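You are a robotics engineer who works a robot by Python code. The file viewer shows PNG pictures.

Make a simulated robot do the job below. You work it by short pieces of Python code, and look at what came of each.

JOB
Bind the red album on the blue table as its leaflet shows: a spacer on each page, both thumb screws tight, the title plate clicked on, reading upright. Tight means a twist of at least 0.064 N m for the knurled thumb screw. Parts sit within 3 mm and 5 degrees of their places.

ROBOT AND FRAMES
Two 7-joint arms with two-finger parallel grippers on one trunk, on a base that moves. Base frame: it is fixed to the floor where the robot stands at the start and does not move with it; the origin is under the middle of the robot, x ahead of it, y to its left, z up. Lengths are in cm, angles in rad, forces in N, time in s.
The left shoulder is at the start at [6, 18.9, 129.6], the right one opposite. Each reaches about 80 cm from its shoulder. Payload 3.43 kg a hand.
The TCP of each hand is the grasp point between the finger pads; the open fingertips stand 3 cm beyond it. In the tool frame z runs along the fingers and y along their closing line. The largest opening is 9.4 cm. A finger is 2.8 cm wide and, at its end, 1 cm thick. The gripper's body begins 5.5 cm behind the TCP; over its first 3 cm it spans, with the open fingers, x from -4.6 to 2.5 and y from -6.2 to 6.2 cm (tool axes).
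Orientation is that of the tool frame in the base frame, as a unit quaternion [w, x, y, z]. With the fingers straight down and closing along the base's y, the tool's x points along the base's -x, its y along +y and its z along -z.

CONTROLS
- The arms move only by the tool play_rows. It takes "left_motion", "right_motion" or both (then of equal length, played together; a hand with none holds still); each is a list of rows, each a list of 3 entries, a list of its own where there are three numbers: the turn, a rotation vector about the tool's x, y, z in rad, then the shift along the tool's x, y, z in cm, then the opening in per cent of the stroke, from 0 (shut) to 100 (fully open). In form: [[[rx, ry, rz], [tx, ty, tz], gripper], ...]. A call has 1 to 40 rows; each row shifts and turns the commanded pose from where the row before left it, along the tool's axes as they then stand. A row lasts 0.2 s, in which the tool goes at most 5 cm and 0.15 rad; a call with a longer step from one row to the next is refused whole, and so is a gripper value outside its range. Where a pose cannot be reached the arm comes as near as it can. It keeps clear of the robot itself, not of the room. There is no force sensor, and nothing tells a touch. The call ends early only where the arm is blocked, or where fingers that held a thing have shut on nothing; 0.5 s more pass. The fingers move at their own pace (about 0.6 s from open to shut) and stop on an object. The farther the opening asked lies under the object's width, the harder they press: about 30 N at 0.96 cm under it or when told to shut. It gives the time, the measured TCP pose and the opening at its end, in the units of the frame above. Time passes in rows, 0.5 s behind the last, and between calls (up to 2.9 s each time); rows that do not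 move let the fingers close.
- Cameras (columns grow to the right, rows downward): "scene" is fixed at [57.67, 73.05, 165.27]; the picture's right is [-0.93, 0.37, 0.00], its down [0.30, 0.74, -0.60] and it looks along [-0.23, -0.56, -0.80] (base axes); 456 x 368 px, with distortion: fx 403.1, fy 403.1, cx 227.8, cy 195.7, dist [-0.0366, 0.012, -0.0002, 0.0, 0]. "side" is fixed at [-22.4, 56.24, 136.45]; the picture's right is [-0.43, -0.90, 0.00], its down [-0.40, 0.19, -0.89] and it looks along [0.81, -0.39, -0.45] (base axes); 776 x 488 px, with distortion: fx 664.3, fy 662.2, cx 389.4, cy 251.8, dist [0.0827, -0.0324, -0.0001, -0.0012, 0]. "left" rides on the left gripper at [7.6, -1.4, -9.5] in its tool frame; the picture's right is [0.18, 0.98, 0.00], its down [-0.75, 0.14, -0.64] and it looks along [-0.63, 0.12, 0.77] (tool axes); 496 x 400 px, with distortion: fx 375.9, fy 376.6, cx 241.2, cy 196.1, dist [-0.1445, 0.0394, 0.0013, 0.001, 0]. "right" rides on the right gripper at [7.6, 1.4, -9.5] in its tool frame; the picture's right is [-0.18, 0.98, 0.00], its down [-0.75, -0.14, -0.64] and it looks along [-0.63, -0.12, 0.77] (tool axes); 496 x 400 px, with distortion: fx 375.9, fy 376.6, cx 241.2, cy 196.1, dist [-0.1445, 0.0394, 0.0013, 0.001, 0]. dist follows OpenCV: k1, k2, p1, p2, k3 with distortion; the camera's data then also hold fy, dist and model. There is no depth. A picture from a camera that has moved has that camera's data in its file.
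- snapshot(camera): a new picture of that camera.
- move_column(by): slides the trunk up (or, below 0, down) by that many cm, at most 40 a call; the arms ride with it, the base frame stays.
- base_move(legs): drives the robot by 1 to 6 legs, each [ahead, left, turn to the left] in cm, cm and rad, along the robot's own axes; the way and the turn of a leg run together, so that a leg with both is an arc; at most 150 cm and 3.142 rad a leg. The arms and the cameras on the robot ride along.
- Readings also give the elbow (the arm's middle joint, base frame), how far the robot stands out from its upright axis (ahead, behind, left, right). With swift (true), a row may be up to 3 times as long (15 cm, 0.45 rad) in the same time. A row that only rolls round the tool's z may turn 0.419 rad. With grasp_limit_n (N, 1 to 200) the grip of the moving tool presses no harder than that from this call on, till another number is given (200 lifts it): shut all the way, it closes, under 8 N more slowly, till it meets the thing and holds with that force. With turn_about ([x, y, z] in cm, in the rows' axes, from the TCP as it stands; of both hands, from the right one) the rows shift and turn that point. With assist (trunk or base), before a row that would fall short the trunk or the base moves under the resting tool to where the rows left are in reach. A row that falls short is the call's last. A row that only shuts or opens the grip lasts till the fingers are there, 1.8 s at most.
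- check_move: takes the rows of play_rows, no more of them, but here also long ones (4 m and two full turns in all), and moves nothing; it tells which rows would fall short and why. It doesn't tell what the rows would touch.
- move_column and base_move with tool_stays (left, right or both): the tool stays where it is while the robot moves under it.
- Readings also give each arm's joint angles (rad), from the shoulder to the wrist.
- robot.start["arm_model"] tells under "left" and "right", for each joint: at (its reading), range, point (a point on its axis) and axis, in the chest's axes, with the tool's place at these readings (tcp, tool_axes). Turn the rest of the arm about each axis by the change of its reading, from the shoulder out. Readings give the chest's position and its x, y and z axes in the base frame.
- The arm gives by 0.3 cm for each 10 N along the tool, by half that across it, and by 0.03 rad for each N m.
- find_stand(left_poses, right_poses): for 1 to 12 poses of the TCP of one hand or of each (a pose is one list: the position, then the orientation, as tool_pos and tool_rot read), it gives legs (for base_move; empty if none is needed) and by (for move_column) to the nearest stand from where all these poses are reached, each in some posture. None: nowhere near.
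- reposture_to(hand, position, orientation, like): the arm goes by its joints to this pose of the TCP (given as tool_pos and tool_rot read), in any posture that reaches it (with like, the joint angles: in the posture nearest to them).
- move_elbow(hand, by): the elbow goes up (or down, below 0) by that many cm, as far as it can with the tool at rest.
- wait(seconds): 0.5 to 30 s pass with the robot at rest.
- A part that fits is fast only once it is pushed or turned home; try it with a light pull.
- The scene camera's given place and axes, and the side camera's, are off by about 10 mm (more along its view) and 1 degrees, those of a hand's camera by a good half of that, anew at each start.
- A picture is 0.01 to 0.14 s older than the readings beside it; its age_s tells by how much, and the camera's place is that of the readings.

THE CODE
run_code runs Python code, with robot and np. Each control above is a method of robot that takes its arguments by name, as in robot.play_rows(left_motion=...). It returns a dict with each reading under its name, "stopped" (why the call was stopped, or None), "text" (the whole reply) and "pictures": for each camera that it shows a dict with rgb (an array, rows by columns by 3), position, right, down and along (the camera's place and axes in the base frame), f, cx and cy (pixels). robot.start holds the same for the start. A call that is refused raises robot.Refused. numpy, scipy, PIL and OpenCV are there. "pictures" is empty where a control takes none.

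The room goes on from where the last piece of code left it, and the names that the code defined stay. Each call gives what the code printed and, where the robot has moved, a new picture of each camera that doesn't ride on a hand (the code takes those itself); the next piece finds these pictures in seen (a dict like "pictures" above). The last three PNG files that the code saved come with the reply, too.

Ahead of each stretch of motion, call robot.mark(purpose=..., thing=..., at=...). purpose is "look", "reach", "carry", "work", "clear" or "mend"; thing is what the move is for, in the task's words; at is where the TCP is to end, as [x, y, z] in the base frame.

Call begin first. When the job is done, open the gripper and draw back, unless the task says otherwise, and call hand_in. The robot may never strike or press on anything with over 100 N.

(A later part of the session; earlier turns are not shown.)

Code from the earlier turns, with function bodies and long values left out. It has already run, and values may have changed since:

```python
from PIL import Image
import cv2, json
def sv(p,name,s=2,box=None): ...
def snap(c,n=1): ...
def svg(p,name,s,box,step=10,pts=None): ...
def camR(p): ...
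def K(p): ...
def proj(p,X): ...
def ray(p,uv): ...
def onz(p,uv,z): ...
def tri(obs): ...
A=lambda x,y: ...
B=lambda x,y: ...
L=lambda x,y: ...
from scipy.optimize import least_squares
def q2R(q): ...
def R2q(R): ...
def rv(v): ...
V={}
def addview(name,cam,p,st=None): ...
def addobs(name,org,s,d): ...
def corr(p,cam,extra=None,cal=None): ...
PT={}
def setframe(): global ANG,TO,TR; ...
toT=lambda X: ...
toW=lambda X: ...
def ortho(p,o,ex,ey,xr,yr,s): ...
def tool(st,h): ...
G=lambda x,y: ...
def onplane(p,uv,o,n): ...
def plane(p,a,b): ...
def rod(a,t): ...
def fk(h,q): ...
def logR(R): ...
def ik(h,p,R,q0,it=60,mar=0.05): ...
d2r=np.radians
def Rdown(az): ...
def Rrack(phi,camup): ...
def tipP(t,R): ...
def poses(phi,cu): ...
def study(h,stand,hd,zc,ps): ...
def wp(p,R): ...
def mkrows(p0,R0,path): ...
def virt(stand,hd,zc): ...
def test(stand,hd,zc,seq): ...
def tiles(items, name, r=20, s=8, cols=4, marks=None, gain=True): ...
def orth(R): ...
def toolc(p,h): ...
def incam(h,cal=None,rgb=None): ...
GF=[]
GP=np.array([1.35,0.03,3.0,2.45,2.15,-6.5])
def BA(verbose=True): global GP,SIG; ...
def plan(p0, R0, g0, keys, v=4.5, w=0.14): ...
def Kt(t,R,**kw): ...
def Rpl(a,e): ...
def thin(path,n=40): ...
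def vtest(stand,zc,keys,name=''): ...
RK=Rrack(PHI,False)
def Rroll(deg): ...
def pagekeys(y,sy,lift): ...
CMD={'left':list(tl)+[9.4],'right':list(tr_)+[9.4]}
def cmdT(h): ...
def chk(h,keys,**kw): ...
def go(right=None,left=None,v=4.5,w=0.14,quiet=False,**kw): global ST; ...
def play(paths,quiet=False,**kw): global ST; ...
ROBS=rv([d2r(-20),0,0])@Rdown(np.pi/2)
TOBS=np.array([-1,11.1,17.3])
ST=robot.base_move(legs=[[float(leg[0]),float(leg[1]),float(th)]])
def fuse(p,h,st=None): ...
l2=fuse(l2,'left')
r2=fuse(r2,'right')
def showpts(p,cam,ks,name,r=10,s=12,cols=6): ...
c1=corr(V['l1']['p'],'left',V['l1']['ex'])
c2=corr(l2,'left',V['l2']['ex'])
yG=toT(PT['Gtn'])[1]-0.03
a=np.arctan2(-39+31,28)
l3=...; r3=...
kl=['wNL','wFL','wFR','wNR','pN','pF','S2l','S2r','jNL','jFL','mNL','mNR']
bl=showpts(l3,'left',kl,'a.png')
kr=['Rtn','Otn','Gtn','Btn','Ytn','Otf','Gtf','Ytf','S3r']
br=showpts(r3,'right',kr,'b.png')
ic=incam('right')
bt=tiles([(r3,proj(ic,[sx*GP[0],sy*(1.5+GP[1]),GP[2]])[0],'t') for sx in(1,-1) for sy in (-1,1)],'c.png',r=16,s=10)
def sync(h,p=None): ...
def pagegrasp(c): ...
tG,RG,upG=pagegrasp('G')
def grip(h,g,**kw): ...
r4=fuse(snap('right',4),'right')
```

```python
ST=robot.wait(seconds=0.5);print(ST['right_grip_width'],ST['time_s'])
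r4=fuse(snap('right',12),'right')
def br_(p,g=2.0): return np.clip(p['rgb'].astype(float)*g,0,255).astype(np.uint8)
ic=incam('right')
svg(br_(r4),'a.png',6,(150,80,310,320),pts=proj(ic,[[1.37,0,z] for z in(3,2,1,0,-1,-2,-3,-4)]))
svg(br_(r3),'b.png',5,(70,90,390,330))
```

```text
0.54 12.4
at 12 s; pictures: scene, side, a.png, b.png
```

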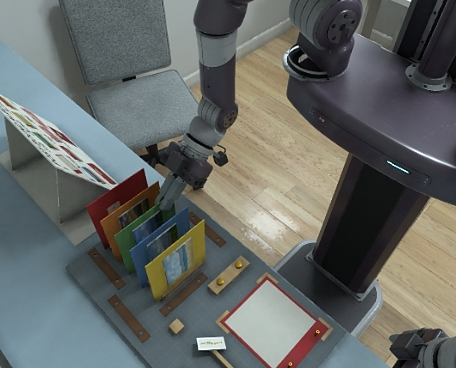

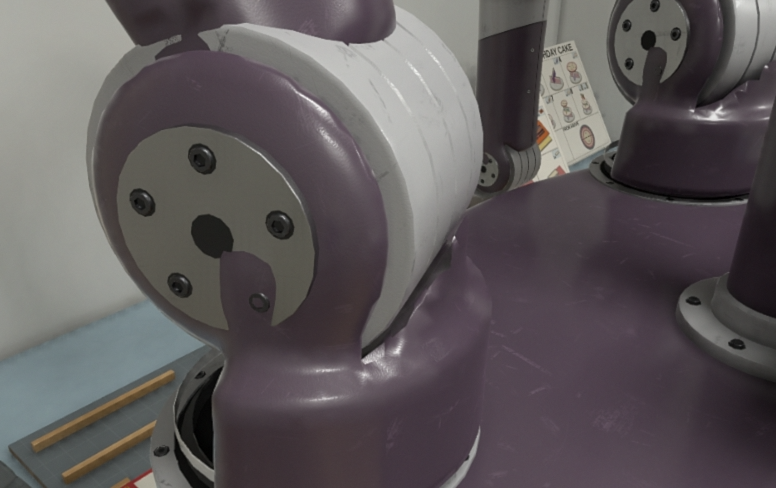

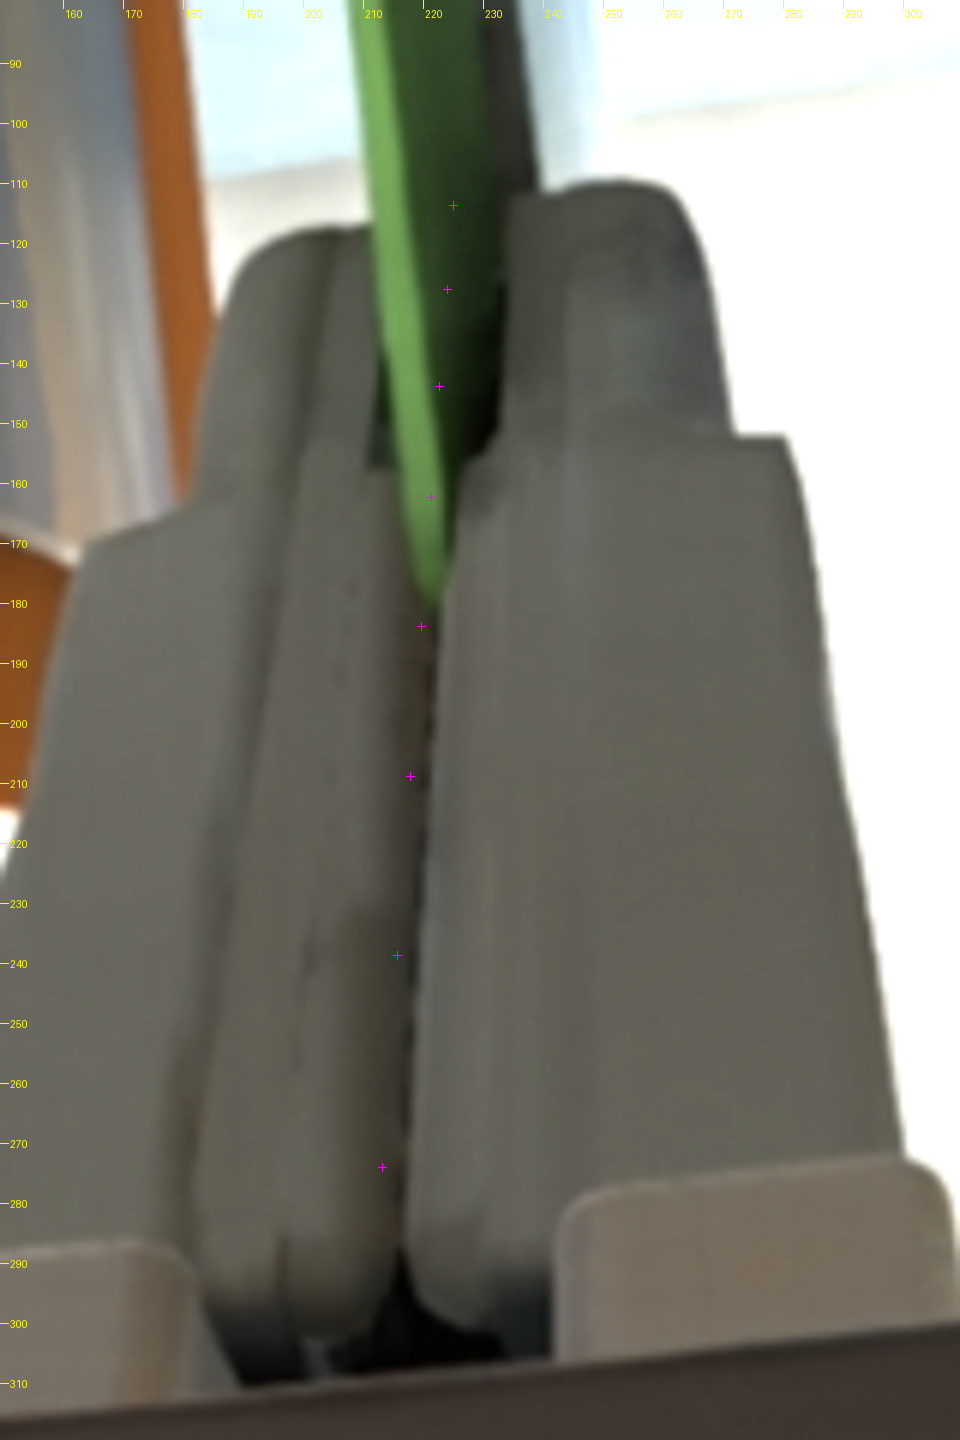

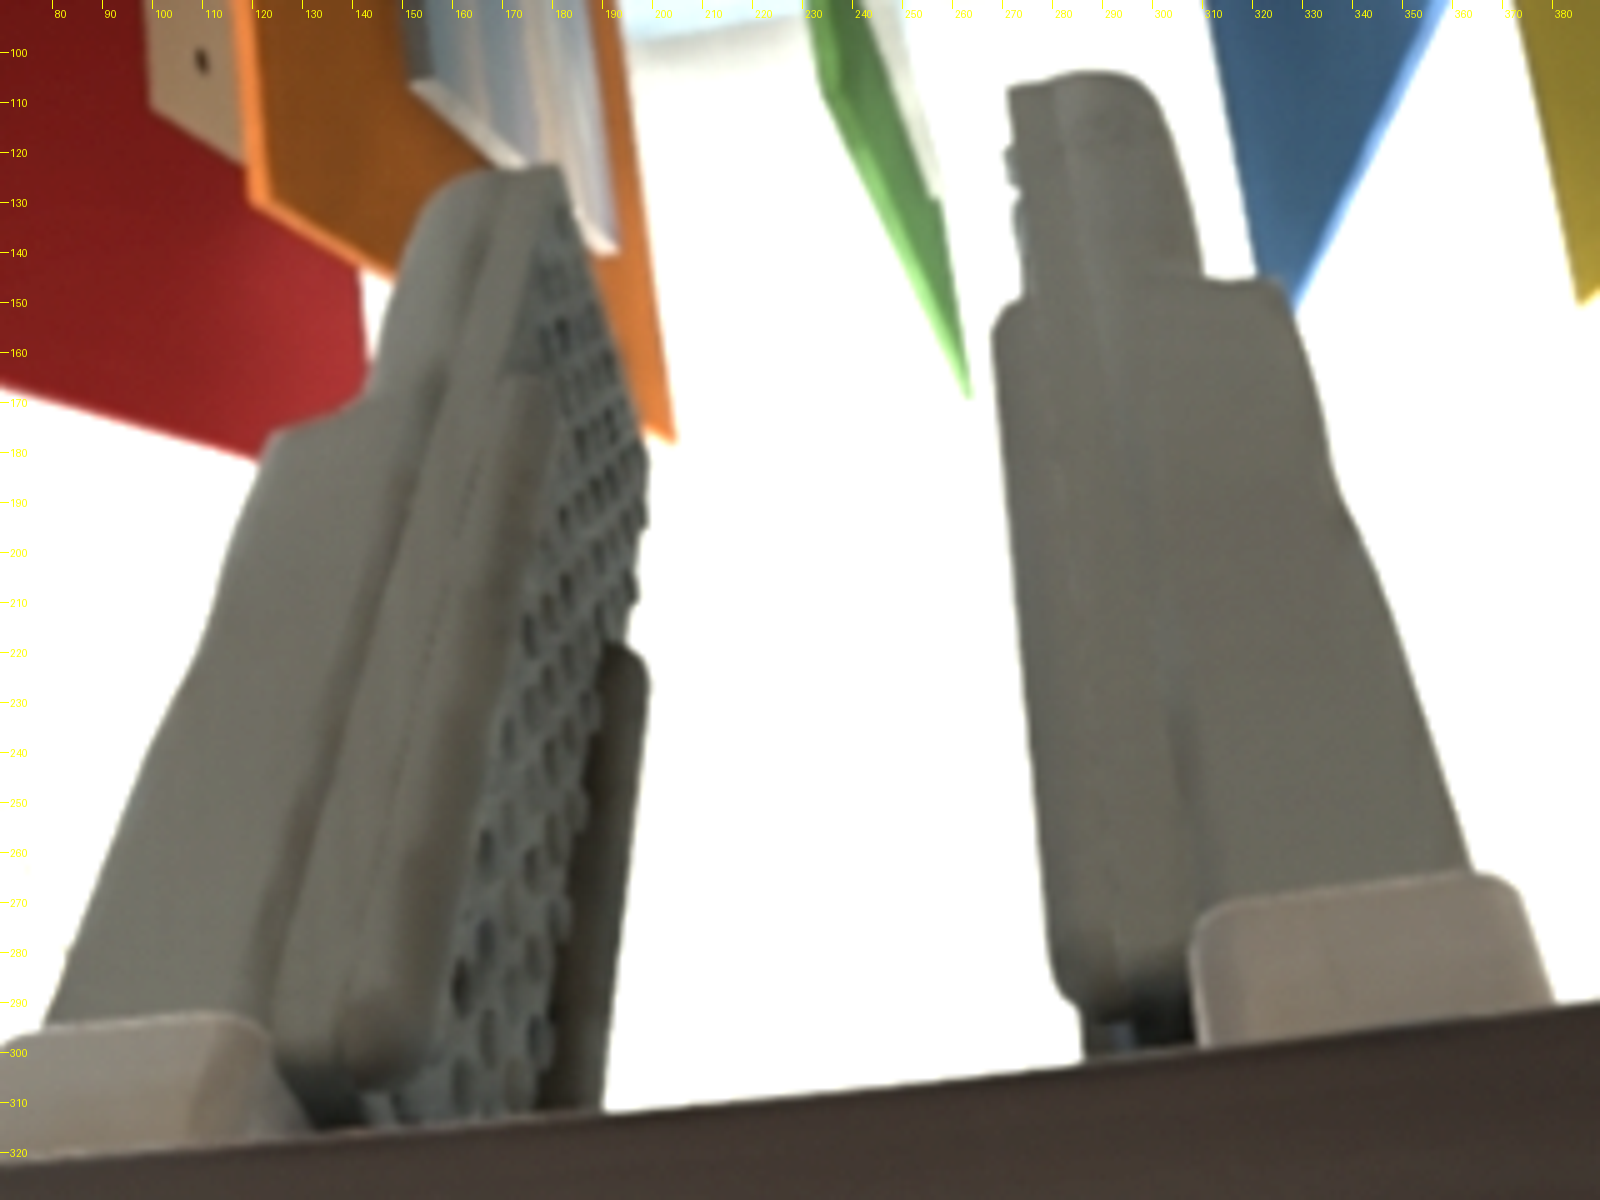

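```python
G_tool=(toT(r4['tool'][0]),TR.T@r4['tool'][1])
robot.mark(purpose='carry',thing='green page',at=[float(x) for x in toW(Kt([-4.4,-14.2,4],Rroll(77))['p'])])
go(right=[Kt(tG+1.5*upG,RG,v=1.5)])
s1=snap('scene',6);r5=fuse(snap('right',6),'right');cs=corr(s1,'scene')
tiles([(s1,proj(cs,PT['Gtf']+[0,0,1.5])[0],'Gtf'),(s1,proj(cs,PT['Gbf']+[0,0,1.5])[0],'Gbf'),(s1,proj(cs,PT['Btf'])[0],'Btf')],'a.png',r=12,s=14)
Image.fromarray(np.hstack([br_(r4)[0:250,150:300],br_(r5)[0:250,150:300]])).resize((1200,1000),Image.BICUBIC).save('b.png')
```

```text
right t 13.2 tip [  2.54 -38.96  17.36] err [-0.08  0.06  0.16] [-0.001  0.001 -0.001] grip 0.54 q [ 0.35  0.11  1.43  1.59 -0.34 -0.78 -0.02]
at 13 s; pictures: scene, side, a.png, b.png
```

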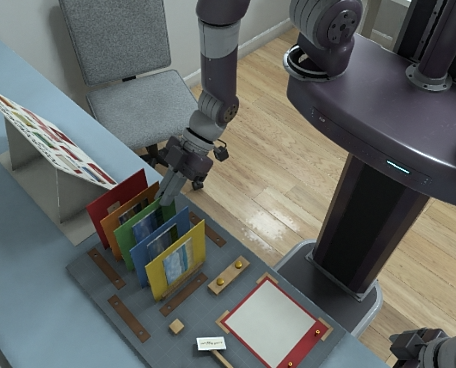

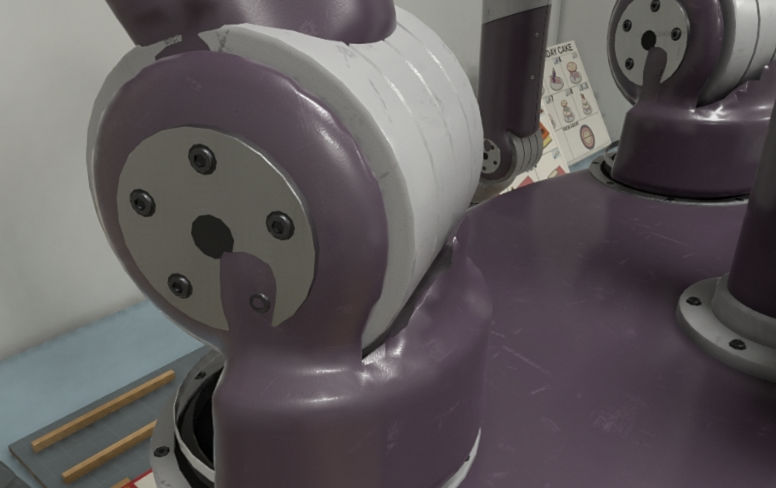

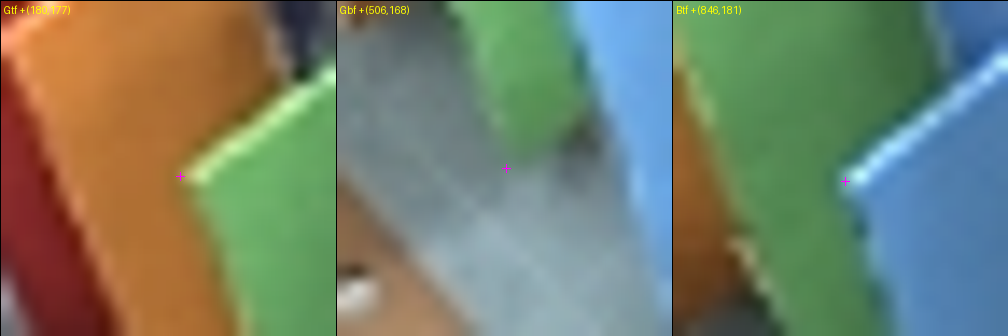

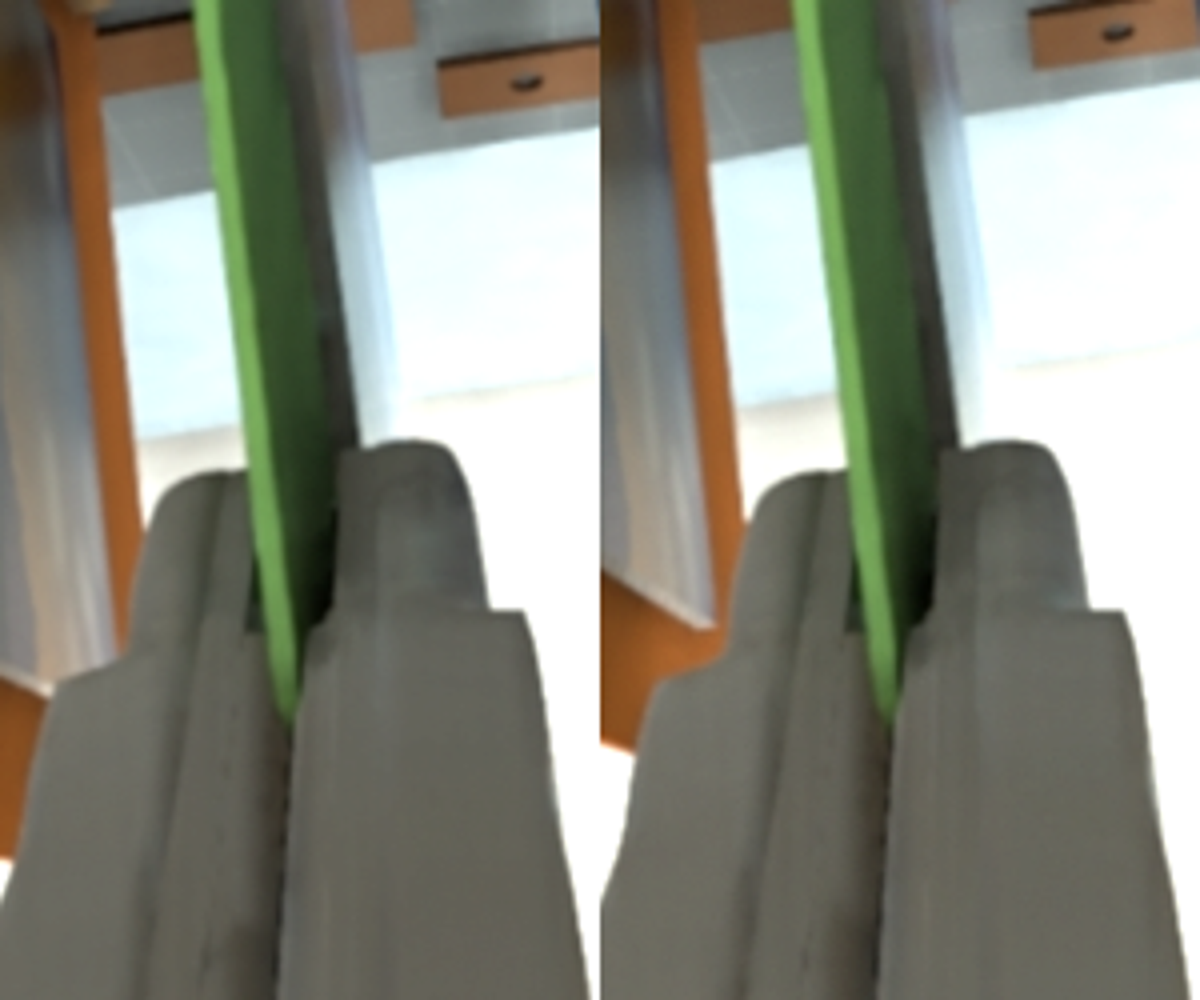

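```python
def boxpts(lo,hi,st=1.0):
    g=[np.linspace(a,b,max(2,int((b-a)/st)+1)) for a,b in zip(lo,hi)];return np.stack(np.meshgrid(*g),-1).reshape(-1,3)
def cyl(r,z0,z1): return np.array([[r*np.cos(a),r*np.sin(a),z] for a in np.linspace(0,6.28,24) for z in np.linspace(z0,z1,10)])
def handpts(g):
    g=max(g,.5);P_=[boxpts([-2.5,-4.8,-11],[2.6,4.8,-5.5]),boxpts([-4.8,-2.5,-12],[-2.5,2.5,-5.5]),cyl(4.6,-25,-11),boxpts([6.3,-.4,-13],[10.5,3.6,-8])]
    for s in(1,-1): P_+=[boxpts([-1.4,g/2,0],[1.4,g/2+1.1,3],.5)*[1,s,1],boxpts([-1.4,g/2,-7],[1.4,g/2+1.7,0],.7)*[1,s,1]]
    return np.vstack(P_)
PAGEPTS=boxpts([-7.6,-16.5,-.1],[7.6,1.1,.1],.8)
OBS={'board':([-9.9,-51.6,-1],[24,4.3,0]),'table':([-11.1,-100,-4],[60,60,-1]),'screwblock':([-7,-24.2,0],[4,-21.2,1.2]),'screwN':([-5.5,-23.5,0],[-3.7,-21.8,2.4]),'screwF':([.6,-23.5,0],[2.4,-21.8,2.4]),
 'postN':([-4.8,-.3,0],[-4.2,.3,2.65]),'postF':([4.2,-.3,0],[4.8,.3,2.65]),'lefthand':([-7,9.5,16.5],[5,28,45]),'plate':([9.3,-17.3,0],[15.6,-11.3,2.8]),'leaflet':([-1,-100,-1],[18,-55,27])}
for c,y in zip('YBGOR',[-29.6,-34.4,-39.2,-44,-48.9]): OBS['page'+c]=([-.6,y-.3,0],[14.7,y+.6,17.7]);OBS['rail'+c]=([.9,y-1.1,0],[13.2,y+.9,2.1])
def clear(path,held=None,skip=(),thr=2.5):
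    out={}
    pp=[cmdT('right')]+path
    for i in range(len(path)):
      for f in(.25,.5,.75,1):
        p=pp[i][0]*(1-f)+pp[i+1][0]*f;R=rv(f*logR(pp[i+1][1]@pp[i][1].T))@pp[i][1];g=pp[i+1][2]
        for nm,Q in(('hand',handpts(g)),('held',held)):
            if Q is None: continue
            X=Q@R.T+p
            for k,(lo,hi) in OBS.items():
                if k in skip: continue
                d=np.linalg.norm(np.maximum(np.maximum(np.array(lo)-X,X-np.array(hi)),0),axis=1).min()
                if d<thr and d<out.get((nm,k),(99,))[0]: out[(nm,k)]=(round(float(d),2),i)
    print('near:',out)
def pagein(c,tl_):
    tn,tf,bn,bf=[toT(PT[c+k]) for k in('tn','tf','bn','bf')]
    up=tl_[1]@RK.T@[0,0,1.];Rp=np.c_[[1.,0,0],-up,np.cross([1.,0,0],-up)];Rp=orth(Rp)
    o=(tn+tf)/2-16.5*up
    oo=tl_[1].T@(o-tl_[0]);oo[1]=0
    return oo,tl_[1].T@Rp
PIN=pagein('G',G_tool);print(PIN)
def Kpage(o,tilt,yaw=0,roll=0,**kw):
    Rp=rv([0,0,yaw])@rv([-d2r(tilt),0,0])@rv([0,roll,0]);R=Rp@PIN[1].T;return dict(p=np.array(o,float)-R@PIN[0],R=R,**kw)
del OBS['pageG']
kr=[Kt(tG+4*upG,RG,v=2.5),Kt(tG+20*upG+[-1,0,0],RG,v=4,b=2),Kt([-2,-27,27],Rroll(42),v=4,w=.12,b=3),Kpage([0,-1,9],10,v=4,w=.12),Kpage([0,0,5.2],9,v=2.5)]
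path=plan(*cmdT('right'),kr);clear(path,PAGEPTS@PIN[1].T+PIN[0],skip=['railG'])
print(chk('right',kr))
```

```text
(array([ 7.298,  0.   , 16.404]), array([[-0.707,  0.707,  0.001],
       [ 0.002,  0.   ,  1.   ],
       [ 0.707,  0.707, -0.001]]))
near: {('held', 'board'): (1.76, 0), ('held', 'pageB'): (0.38, 6), ('held', 'pageY'): (0.0, 8), ('held', 'postN'): (2.4, 19), ('held', 'postF'): (2.4, 19)}
20 rows: every row is in reach
True
at 13 s; pictures: scene, side
```

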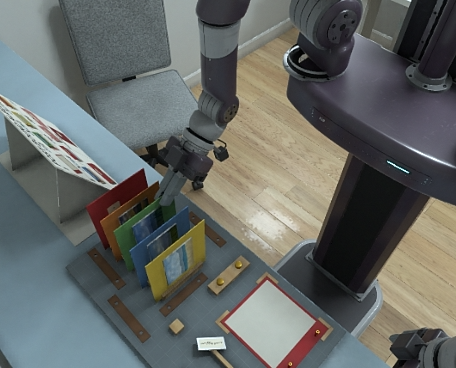

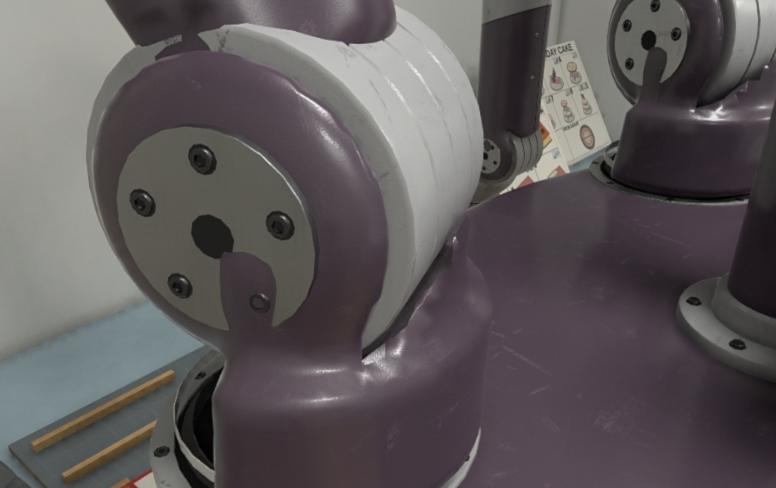

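```python
kr=[Kt(tG+4*upG,RG,v=2.5),Kt(tG+20.5*upG+[-1,0,0],RG,v=4,b=2),Kt([-2,-27,32],Rroll(36),v=4,w=.12,b=3),Kpage([0,-1,9],10,v=4,w=.12),Kpage([0,0,5.2],9,v=2.5)]
path=plan(*cmdT('right'),kr);clear(path,PAGEPTS@PIN[1].T+PIN[0],skip=['railG'],thr=3.5)
ok=chk('right',kr)
```

```text
near: {('hand', 'pageB'): (2.52, 0), ('hand', 'pageO'): (2.64, 0), ('held', 'board'): (1.77, 0), ('held', 'table'): (2.77, 0), ('held', 'pageB'): (1.8, 6), ('held', 'pageY'): (1.31, 8), ('held', 'postN'): (2.4, 19), ('held', 'postF'): (2.4, 19), ('hand', 'screwblock'): (3.19, 19), ('hand', 'screwN'): (3.45, 19)}
20 rows: every row is in reach
at 13 s; pictures: scene, side
```

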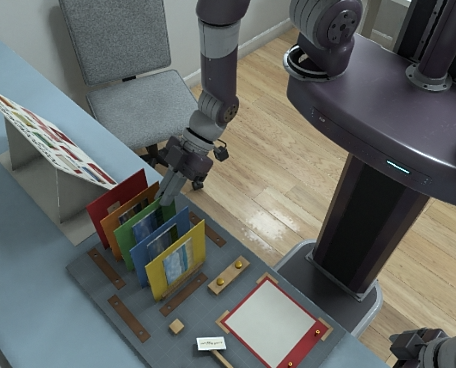

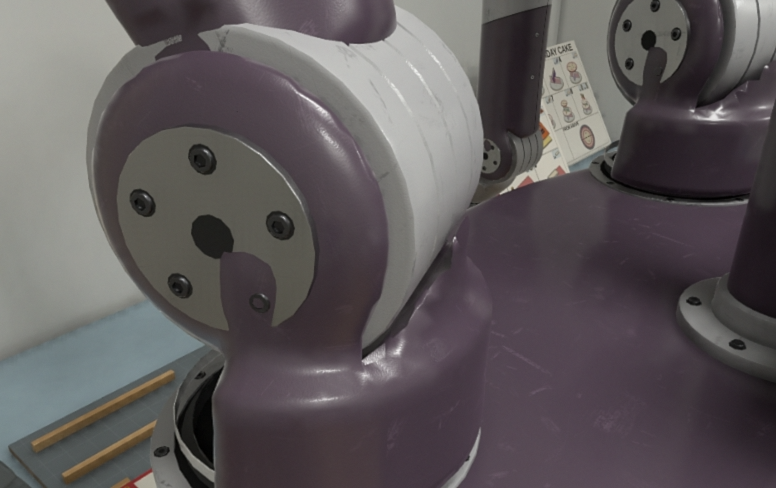

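```python
kr=[Kt(tG+4*upG,RG,v=2.5),Kt(tG+21.5*upG+[-1,0,0],RG,v=4,b=2),Kt([-2,-27,34],Rroll(36),v=4,w=.12,b=3),Kpage([0,-1,9],10,v=4,w=.12),Kpage([0,0,5.2],9,v=2.5)]
path=plan(*cmdT('right'),kr);clear(path,PAGEPTS@PIN[1].T+PIN[0],skip=['railG'],thr=3.5)
if chk('right',kr):
    go(right=kr)
    l4=fuse(snap('left',8),'left');r6=fuse(snap('right',6),'right');s2=snap('scene',8);sv(l4,'l.png');sv(r6,'r.png')
```

```text
near: {('hand', 'pageB'): (2.51, 0), ('hand', 'pageO'): (2.63, 0), ('held', 'board'): (1.75, 0), ('held', 'table'): (2.75, 0), ('held', 'pageB'): (3.02, 7), ('held', 'pageY'): (2.77, 8), ('held', 'postN'): (2.4, 20), ('held', 'postF'): (2.4, 20), ('hand', 'screwblock'): (3.19, 20), ('hand', 'screwN'): (3.45, 20)}
21 rows: every row is in reach
right t 17.8 tip [ -4.19 -14.33   7.7 ] err [0.13 0.13 0.22] [-0.01  -0.001  0.004] grip 0.54 q [-0.04  1.44  1.07  1.1  -0.77 -1.8   1.13]
at 18 s; pictures: scene, side, l.png, r.png
```

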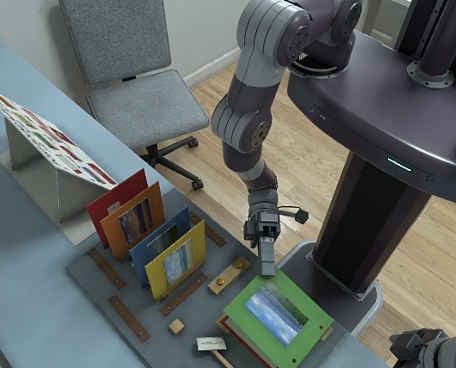

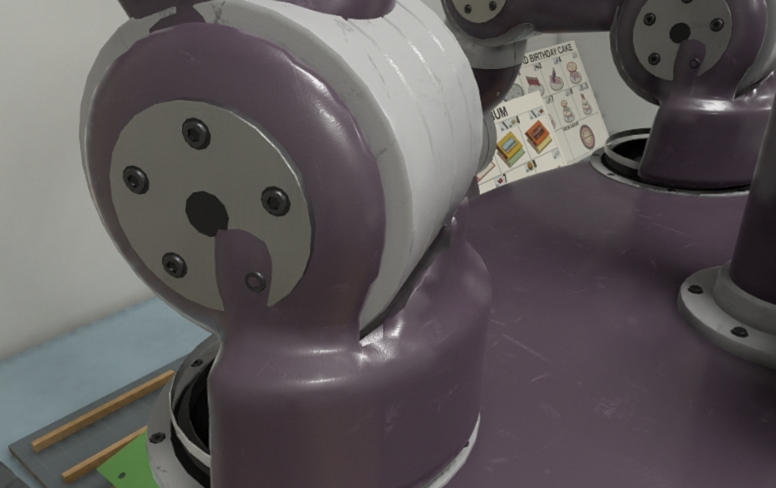

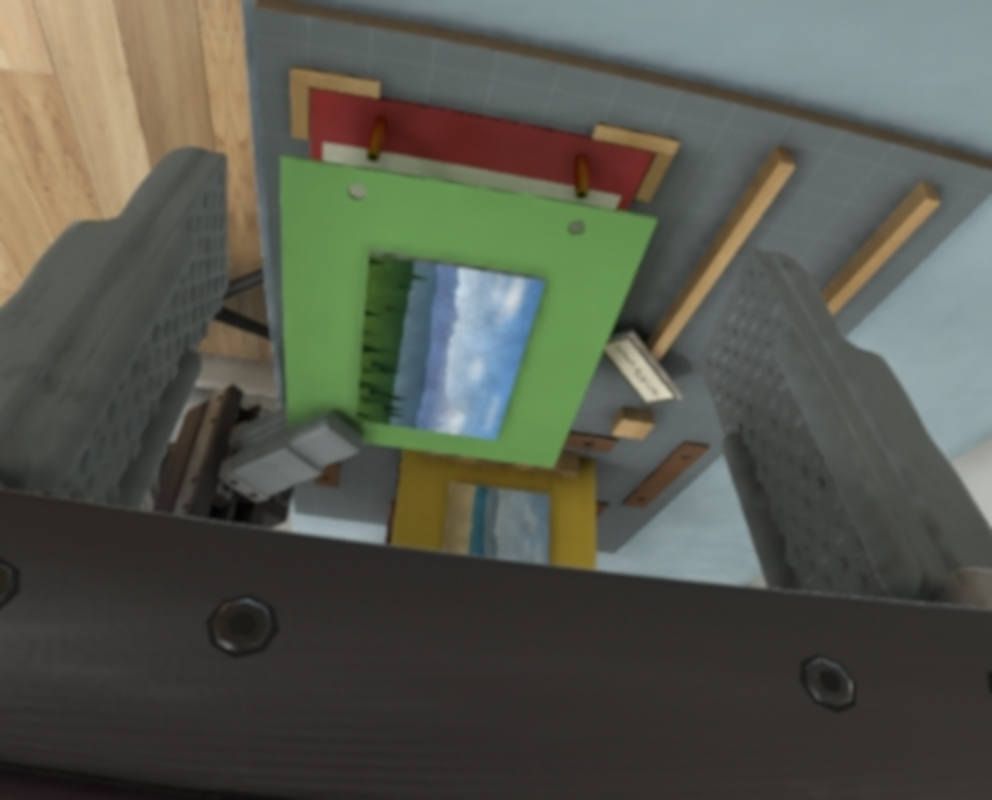

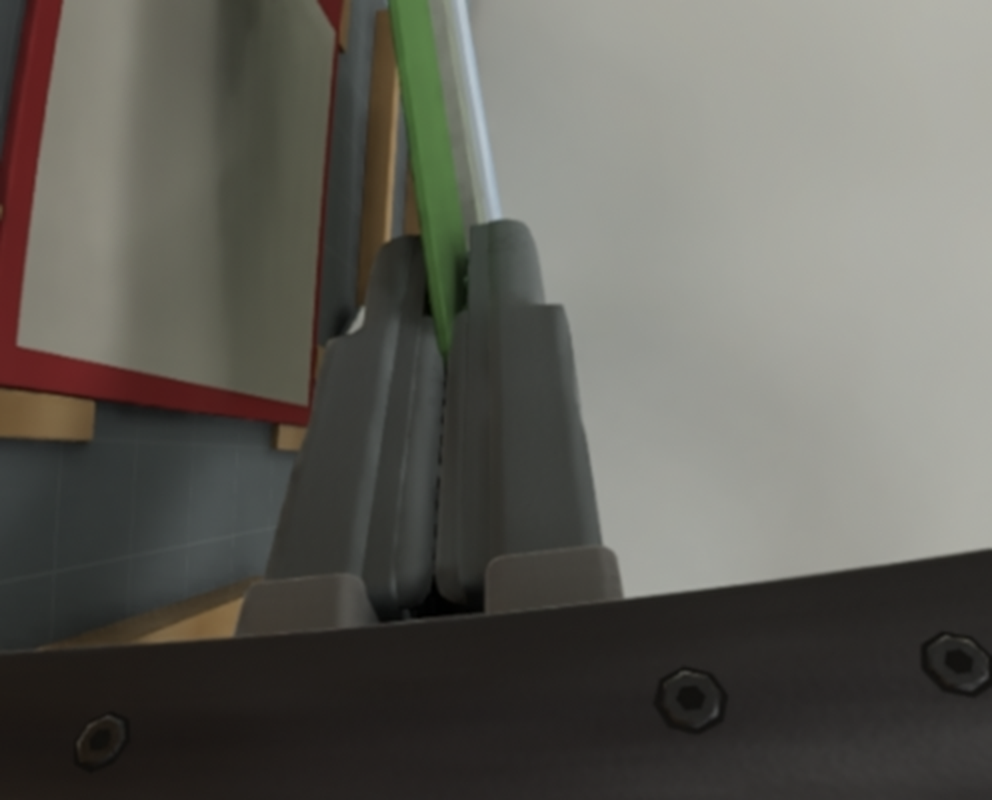

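```python
from scipy.ndimage import map_coordinates, gaussian_filter1d
REF=corr(l3,'left',V['l3']['ex'])
REFUV=np.float32([[146,35],[188,40],[300,63],[337,71],[392,77],[463,95],[131,4],[316,211],[349,223],[336,197]])
REFX=np.array([onz(REF,u,TO[2]+z)[0] for u,z in zip(REFUV,[.3,.3,.3,.3,1,1,0,1,.3,2.3])])
def regleft(p,verbose=True):
    a=cv2.cvtColor(REF['rgb'],cv2.COLOR_RGB2GRAY).astype(np.float32);b=cv2.cvtColor(p['rgb'],cv2.COLOR_RGB2GRAY).astype(np.float32)
    pr_=proj(corr(p,'left'),REFX);U=[];X=[]
    for u,x,e in zip(REFUV,REFX,pr_):
        r=6;x0,y0=int(u[0])-r,max(0,int(u[1])-r);t=a[y0:y0+2*r+1,x0:x0+2*r+1]
        W=np.float32([[1,0,x0+e[0]-u[0]],[0,1,y0+e[1]-u[1]]])
        try: cc,W=cv2.findTransformECC(t,b,W,cv2.MOTION_TRANSLATION,(3,50,1e-5),None,1)
        except cv2.error: continue
        if cc>.97: U.append(u+W[:,2]-[x0,y0]);X.append(x)
    U=np.array(U);X=np.array(X);f=lambda x:corr(REF,'left',cal=x)
    s=least_squares(lambda x:np.r_[(proj(f(x),X)-U).ravel()/.1,x/[.1,.1,.1,.003,.003,.003]],np.zeros(6),loss='soft_l1')
    c=f(s.x);c['rgb']=p['rgb']
    if verbose:print('reg',len(U),'shift',(U-proj(REF,X)).mean(0).round(2),'rms',np.std(proj(c,X)-U).round(2))
    return c
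def samp(img,uv): return np.stack([map_coordinates(img[...,k].astype(float),[uv[...,1],uv[...,0]],order=3,mode='nearest') for k in range(3)],-1)
def findedges(c,X,N,rng=3.,ming=6):
    # X,N in table frame; returns uv of the strongest colour edge along the normal, normals, ok
    u=proj(c,toW(X));un=proj(c,toW(X+.05*N[:,0]))-u;ut=proj(c,toW(X+.05*N[:,1]))-u
    n=np.c_[-ut[:,1],ut[:,0]];n/=np.linalg.norm(n,axis=1,keepdims=True);n*=np.sign((n*un).sum(1))[:,None]
    ts=np.arange(-rng-1,rng+1.01,.2);S=samp(c['rgb'],u[:,None]+ts[None,:,None]*n[:,None])
    g=np.linalg.norm(gaussian_filter1d(S,3,axis=1,order=1),axis=2)*5;g[:,:5]=0;g[:,-5:]=0
    i=g.argmax(1);ar=np.arange(len(i));a,b,d=g[ar,i-1],g[ar,i],g[ar,np.minimum(i+1,len(ts)-1)]
    t=ts[i]+.2*.5*(a-d)/np.minimum(-1e-9,a-2*b+d);H,W=c['rgb'].shape[:2]
    ok=(b>ming)&(i>5)&(i<len(ts)-6)&(u[:,0]>3)&(u[:,0]<W-4)&(u[:,1]>3)&(u[:,1]<H-3)
    return u+t[:,None]*n,n,ok
def rectedges(lo,hi,th,camloc,st=.5,m=.4):
    X=[];N=[]
    for ax,val,s in((0,lo[0],-1),(0,hi[0],1),(1,lo[1],-1),(1,hi[1],1)):
        o=1-ax;n=np.zeros(3);n[ax]=s;t=np.zeros(3);t[o]=1
        z=-th/2 if (camloc[ax]-val)*s>0 else th/2
        for q in np.arange(lo[o]+m,hi[o]-m+1e-6,st):
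            x=np.zeros(3);x[ax]=val;x[o]=q;x[2]=z;X.append(x);N.append([n,t])
    return np.array(X),np.array(N)
def holecentre(c,o,R,h,rad=.38,rng=2.):
    an=np.linspace(0,2*np.pi,24,endpoint=False);d=np.c_[np.cos(an),np.sin(an),0*an];t=np.c_[-d[:,1],d[:,0],0*an];h=np.array(h,float)
    for it in range(3):
        uv,n,ok=findedges(c,(h+rad*d)@R.T+o,np.stack([d@R.T,t@R.T],1),rng,3)
        if ok.sum()<8: return None,None,None
        Y=(toT(onplane(c,uv[ok],toW(o+R@h),TR@R[:,2]))-o)@R
        s=least_squares(lambda x:(np.linalg.norm(Y[:,:2]-x[:2],axis=1)-x[2])/.05,[h[0],h[1],rad],loss='soft_l1');h[:2]=s.x[:2]
    return h,s.x[2],proj(c,toW(o+R@h))[0]
def fitpage(cams,o,R,th=.2,sig=(.5,.05),dims=False,mask=None):
    o0,R0=o.copy(),R.copy();dm=np.zeros(2)
    for rng in(7,3,2):
        E=[]
        for c in cams:
            X,N=rectedges([-7.6,-16.5],[7.6,1.1],th,R.T@(toT(c['position'])-o))
            k=~((X[:,0]<-1.5)&(X[:,1]<-12.5))
            if mask: k&=mask(c,X)
            X,N=X[k],N[k];uv,n,ok=findedges(c,X@R.T+o,N@R.T,rng if c['f']<400 else max(1.5,rng/2));E.append((c,X[ok],N[ok,0],uv[ok],n[ok]))
        def res(x):
            Rn=rv(x[3:6])@R0
            return np.concatenate([((proj(c,toW((X+N*np.r_[x[6:8],0])@Rn.T+o0+x[:3]))-uv)*n).sum(1)/.25 for c,X,N,uv,n in E]+[x[:3]/sig[0],x[3:6]/sig[1],x[6:8]/.03])
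        s=least_squares(res,np.r_[o-o0,logR(R@R0.T),dm],loss='cauchy' if rng<5 else 'soft_l1');o=o0+s.x[:3];R=rv(s.x[3:6])@R0;dm=s.x[6:8]
    print('page o',o.round(3),'rot deg',np.degrees(logR(R)).round(2),'dims',dm.round(3),'n',[len(e[1]) for e in E],'med px',np.median(np.abs(s.fun)*.25).round(2))
    return o,R
def toolT(p): return toT(p['tool'][0]),TR.T@p['tool'][1]
cl=regleft(l4);cs=corr(s2,'scene')
p,R=toolT(r6);o0,R0=p+R@PIN[0],R@PIN[1];print('pred',o0,np.degrees(logR(R0)))
o,Rp=fitpage([cl,cs],o0,R0)
it=[]
for sx in(-1,1):
    ob=[]
    for c in(cl,cs):
        h,rad,uv=holecentre(c,o,Rp,[sx*4.5,0,0]);print(sx,h,rad)
        it.append((c,proj(c,toW(o+Rp@[sx*4.5,0,0]))[0],'h'))
        if h is not None: ob.append((c,uv))
    if len(ob)>1: X,e=tri(ob);print('tri',toT(X),e)
it+=[(cl,proj(cl,PT[k])[0],k) for k in('pN','pF')]+[(cl,proj(cl,toW(o+Rp@[sx*7.6,1.1,0]))[0],'c') for sx in(-1,1)]
tiles(it,'a.png',r=12,s=14);print(toT(PT['pN']),toT(PT['pF']),toT(PT['wNL']))
```

```text
reg 9 shift [-0.01  0.34] rms 0.18
pred [0.096 0.167 5.25 ] [-9.532 -0.039  0.108]
page o [-0.311  0.187  4.836] rot deg [-10.8   -0.34   1.16] dims [-0.027  0.003] n [105, 95] med px 0.09
-1 [-4.447  0.02   0.   ] 0.30880803884900876
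-1 [-4.508  0.031  0.   ] 0.34791039360538295
tri [-4.777  0.135  4.851] [array([-0.3,  0.1]), array([-0. ,  0.1])]
1 [ 4.499 -0.051  0.   ] 0.3769350278232879
1 [4.544 0.009 0.   ] 0.3607312932714875
tri [4.208 0.272 4.878] [array([ 0.4, -0.2]), array([ 0. , -0.2])]
[-4.49   0.002  2.644] [ 4.49  -0.002  2.642] [-7.028 -1.734  0.36 ]
at 18 s; pictures: a.png
```

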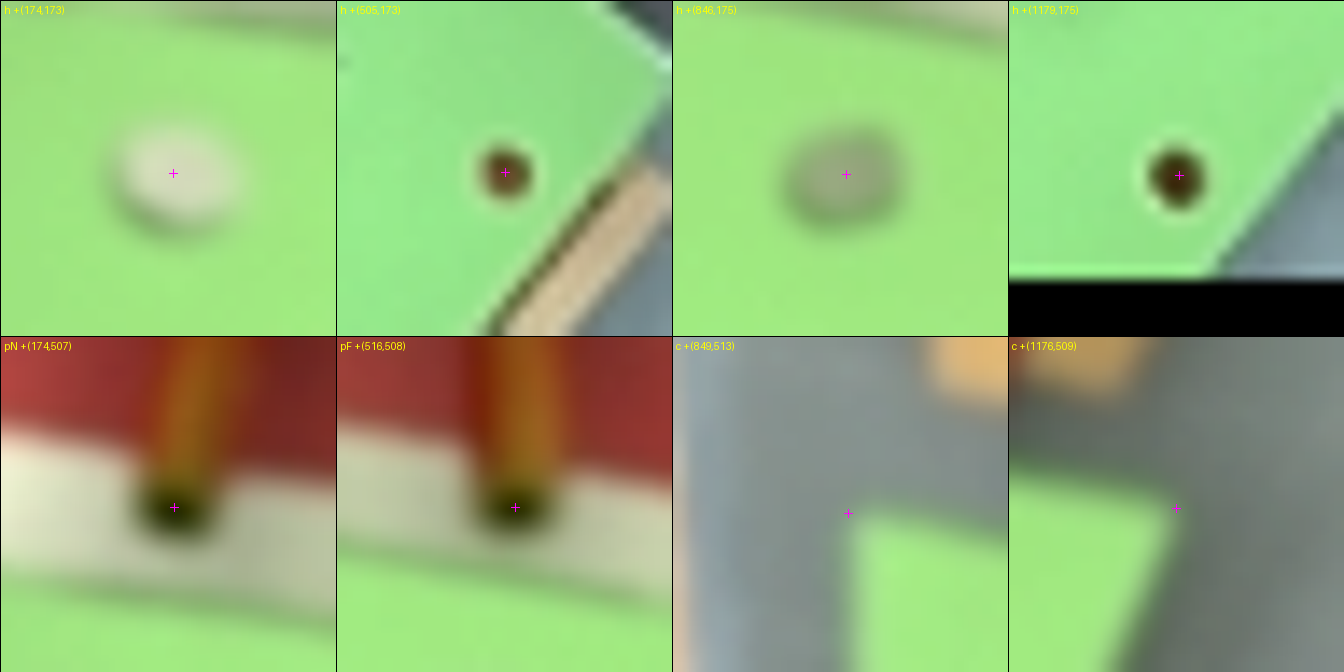

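```python
def setPIN(o,Rp):
    global PIN
    p,R,_=cmdT('right');PIN=(R.T@(o-p),R.T@Rp)
def held(): return PAGEPTS@PIN[1].T+PIN[0]
def lookpage(th=.2,name='a.png',o0=None,R0=None,upd=True):
    global cl,cs,o,Rp
    cl=regleft(fuse(snap('left',8),'left'));cs=corr(snap('scene',8),'scene')
    p,R,_=cmdT('right')
    if o0 is None:o0,R0=p+R@PIN[0],R@PIN[1]
    o,Rp=fitpage([cl,cs],np.array(o0,float),R0,th)
    if upd:setPIN(o,Rp)
    print('holes',[(o+Rp@[sx*4.5,0,0]).round(3) for sx in(-1,1)])
    tiles([(c,proj(c,PT[k])[0],k) for c in(cl,cs) for k in('pN','pF')],name,r=16,s=11)
setPIN(o,Rp)
kr=[Kpage([0,0,3.15],10,v=1.5,w=.05)];clear(plan(*cmdT('right'),kr),held())
for t in(13,15,17): clear(plan(*cmdT('right'),[Kpage([0,0,.85],t)])[-1:],None,thr=2)
go(right=kr);lookpage()
```

```text
near: {('held', 'postN'): (0.35, 2), ('held', 'postF'): (0.35, 2), ('hand', 'screwblock'): (1.91, 2), ('hand', 'board'): (1.83, 2)}
near: {('hand', 'board'): (0.68, 0), ('hand', 'screwblock'): (1.73, 0), ('hand', 'table'): (1.44, 0)}
near: {('hand', 'board'): (1.41, 0), ('hand', 'screwblock'): (1.8, 0)}
near: {}
right t 18.9 tip [ -4.24 -14.49   5.68] err [0.04 0.12 0.06] [-0.008 -0.003 -0.003] grip 0.54 q [-0.05  1.54  1.03  1.02 -0.73 -1.81  1.17]
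reg 10 shift [-0.04  0.24] rms 0.12
page o [ 0.082 -0.03   3.224] rot deg [-9.54  0.16 -0.3 ] dims [-0.029 -0.012] n [106, 88] med px 0.08
holes [array([-4.418, -0.006,  3.234]), array([ 4.582, -0.055,  3.214])]
at 19 s; pictures: scene, side, a.png
```

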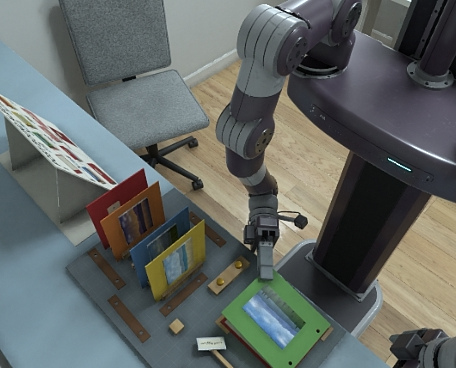

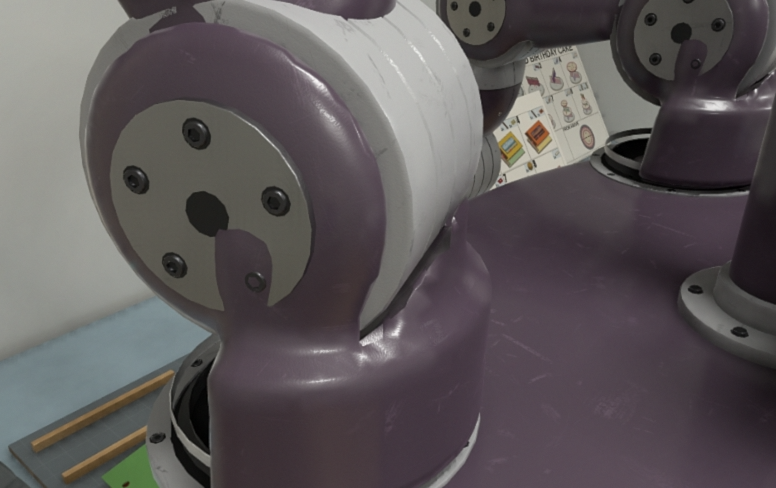

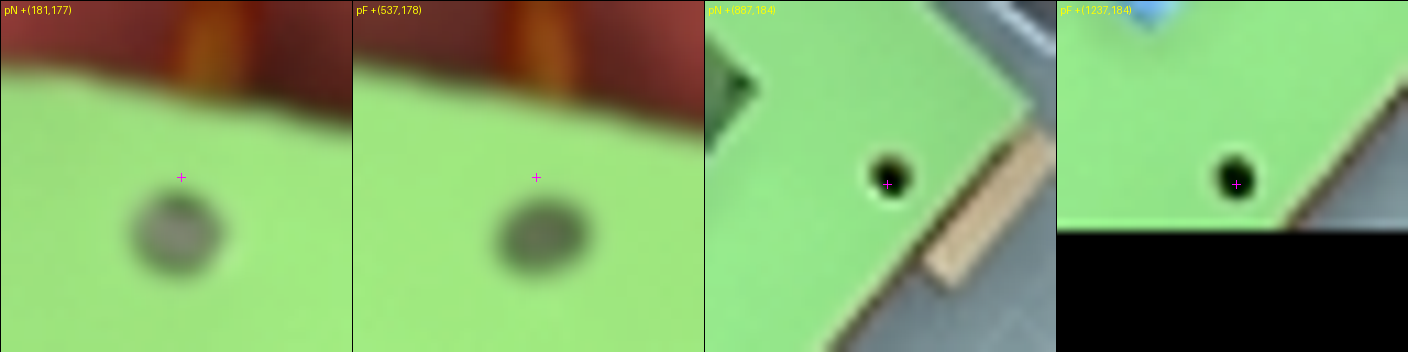

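```python
go(right=[Kpage([0,0,2.9],9.6,v=.5,b=.5),Kpage([0,0,2.1],10,v=.5)]);lookpage()
```

```text
right t 19.9 tip [ -4.33 -14.46   4.59] err [-0.03  0.11 -0.01] [-0.004 -0.004  0.   ] grip 0.54 q [-0.04  1.59  1.    0.98 -0.74 -1.78  1.17]
reg 10 shift [0.05 0.24] rms 0.12
page o [-0.043 -0.007  2.088] rot deg [-9.76 -0.09  0.16] dims [-0.007 -0.006] n [105, 90] med px 0.11
holes [array([-4.543, -0.021,  2.082]), array([4.457, 0.006, 2.094])]
at 20 s; pictures: scene, side, a.png
```

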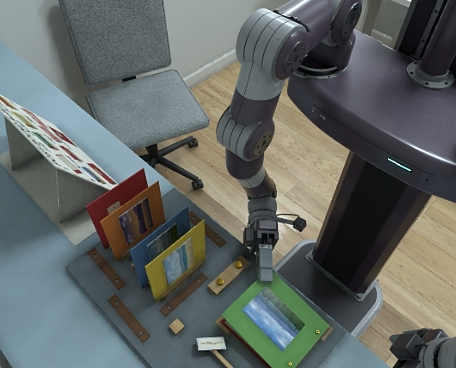

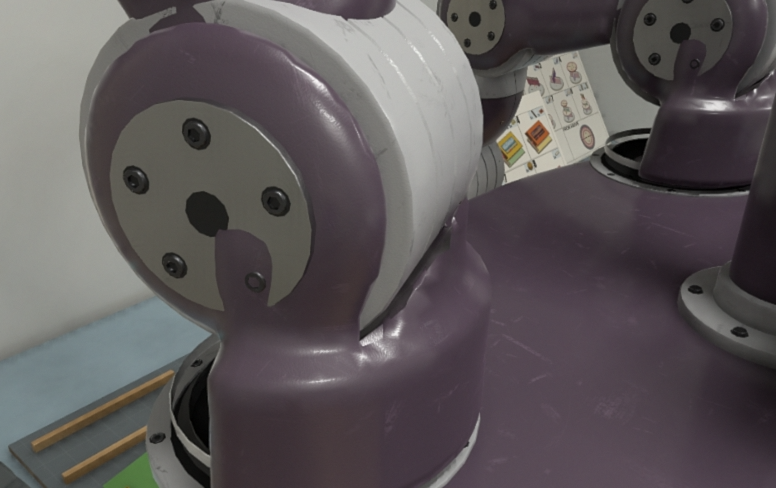

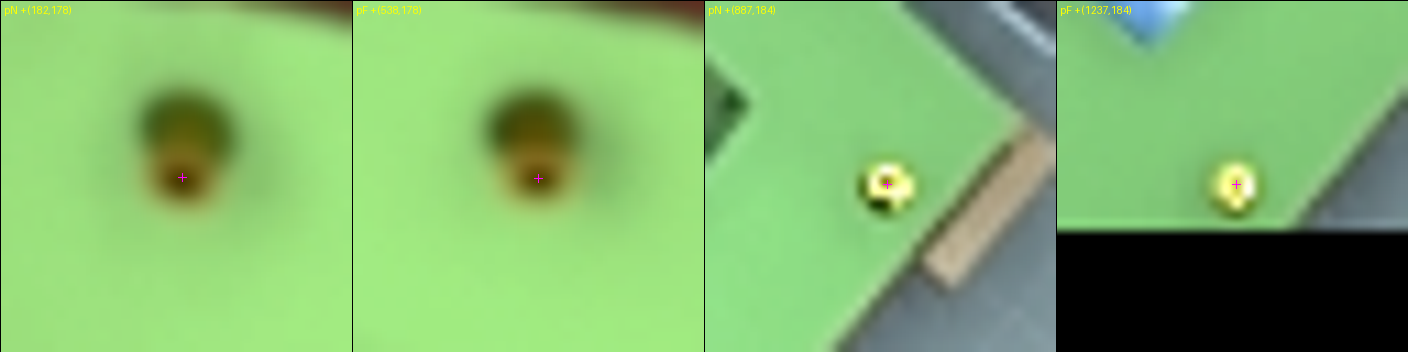

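```python
kr=[Kpage([0,0,.85],13.3,v=.4,w=.02)];clear(plan(*cmdT('right'),kr),None)
go(right=kr)
robot.mark(purpose='clear',thing='green page',at=[float(x) for x in toW(cmdT('right')[0]+[0,-4,0])])
grip('right',1.5);lookpage(upd=False);sv(cl,'l.png');sv(snap('right',3),'r.png')
```

```text
near: {('hand', 'board'): (0.86, 0), ('hand', 'table'): (1.68, 0), ('hand', 'screwblock'): (1.68, 0), ('hand', 'screwN'): (2.07, 0)}
right t 21.3 tip [ -4.24 -14.33   4.11] err [ 0.06  0.03 -0.14] [-0.007  0.002  0.005] grip 0.54 q [-0.07  1.55  1.02  1.01 -0.7  -1.76  1.13]
right t 21.8 tip [ -4.28 -14.32   4.13] err [ 0.03  0.04 -0.12] [-0.007  0.002  0.005] grip 1.51 q [-0.08  1.55  1.02  1.02 -0.7  -1.76  1.13]
reg 10 shift [0.01 0.29] rms 0.13
page o [-0.036  0.026  1.122] rot deg [-9.47  3.49 -0.23] dims [-0.009  0.001] n [102, 90] med px 0.11
holes [array([-4.527,  0.066,  1.393]), array([ 4.456, -0.015,  0.851])]
at 22 s; pictures: scene, side, a.png, l.png, r.png
```

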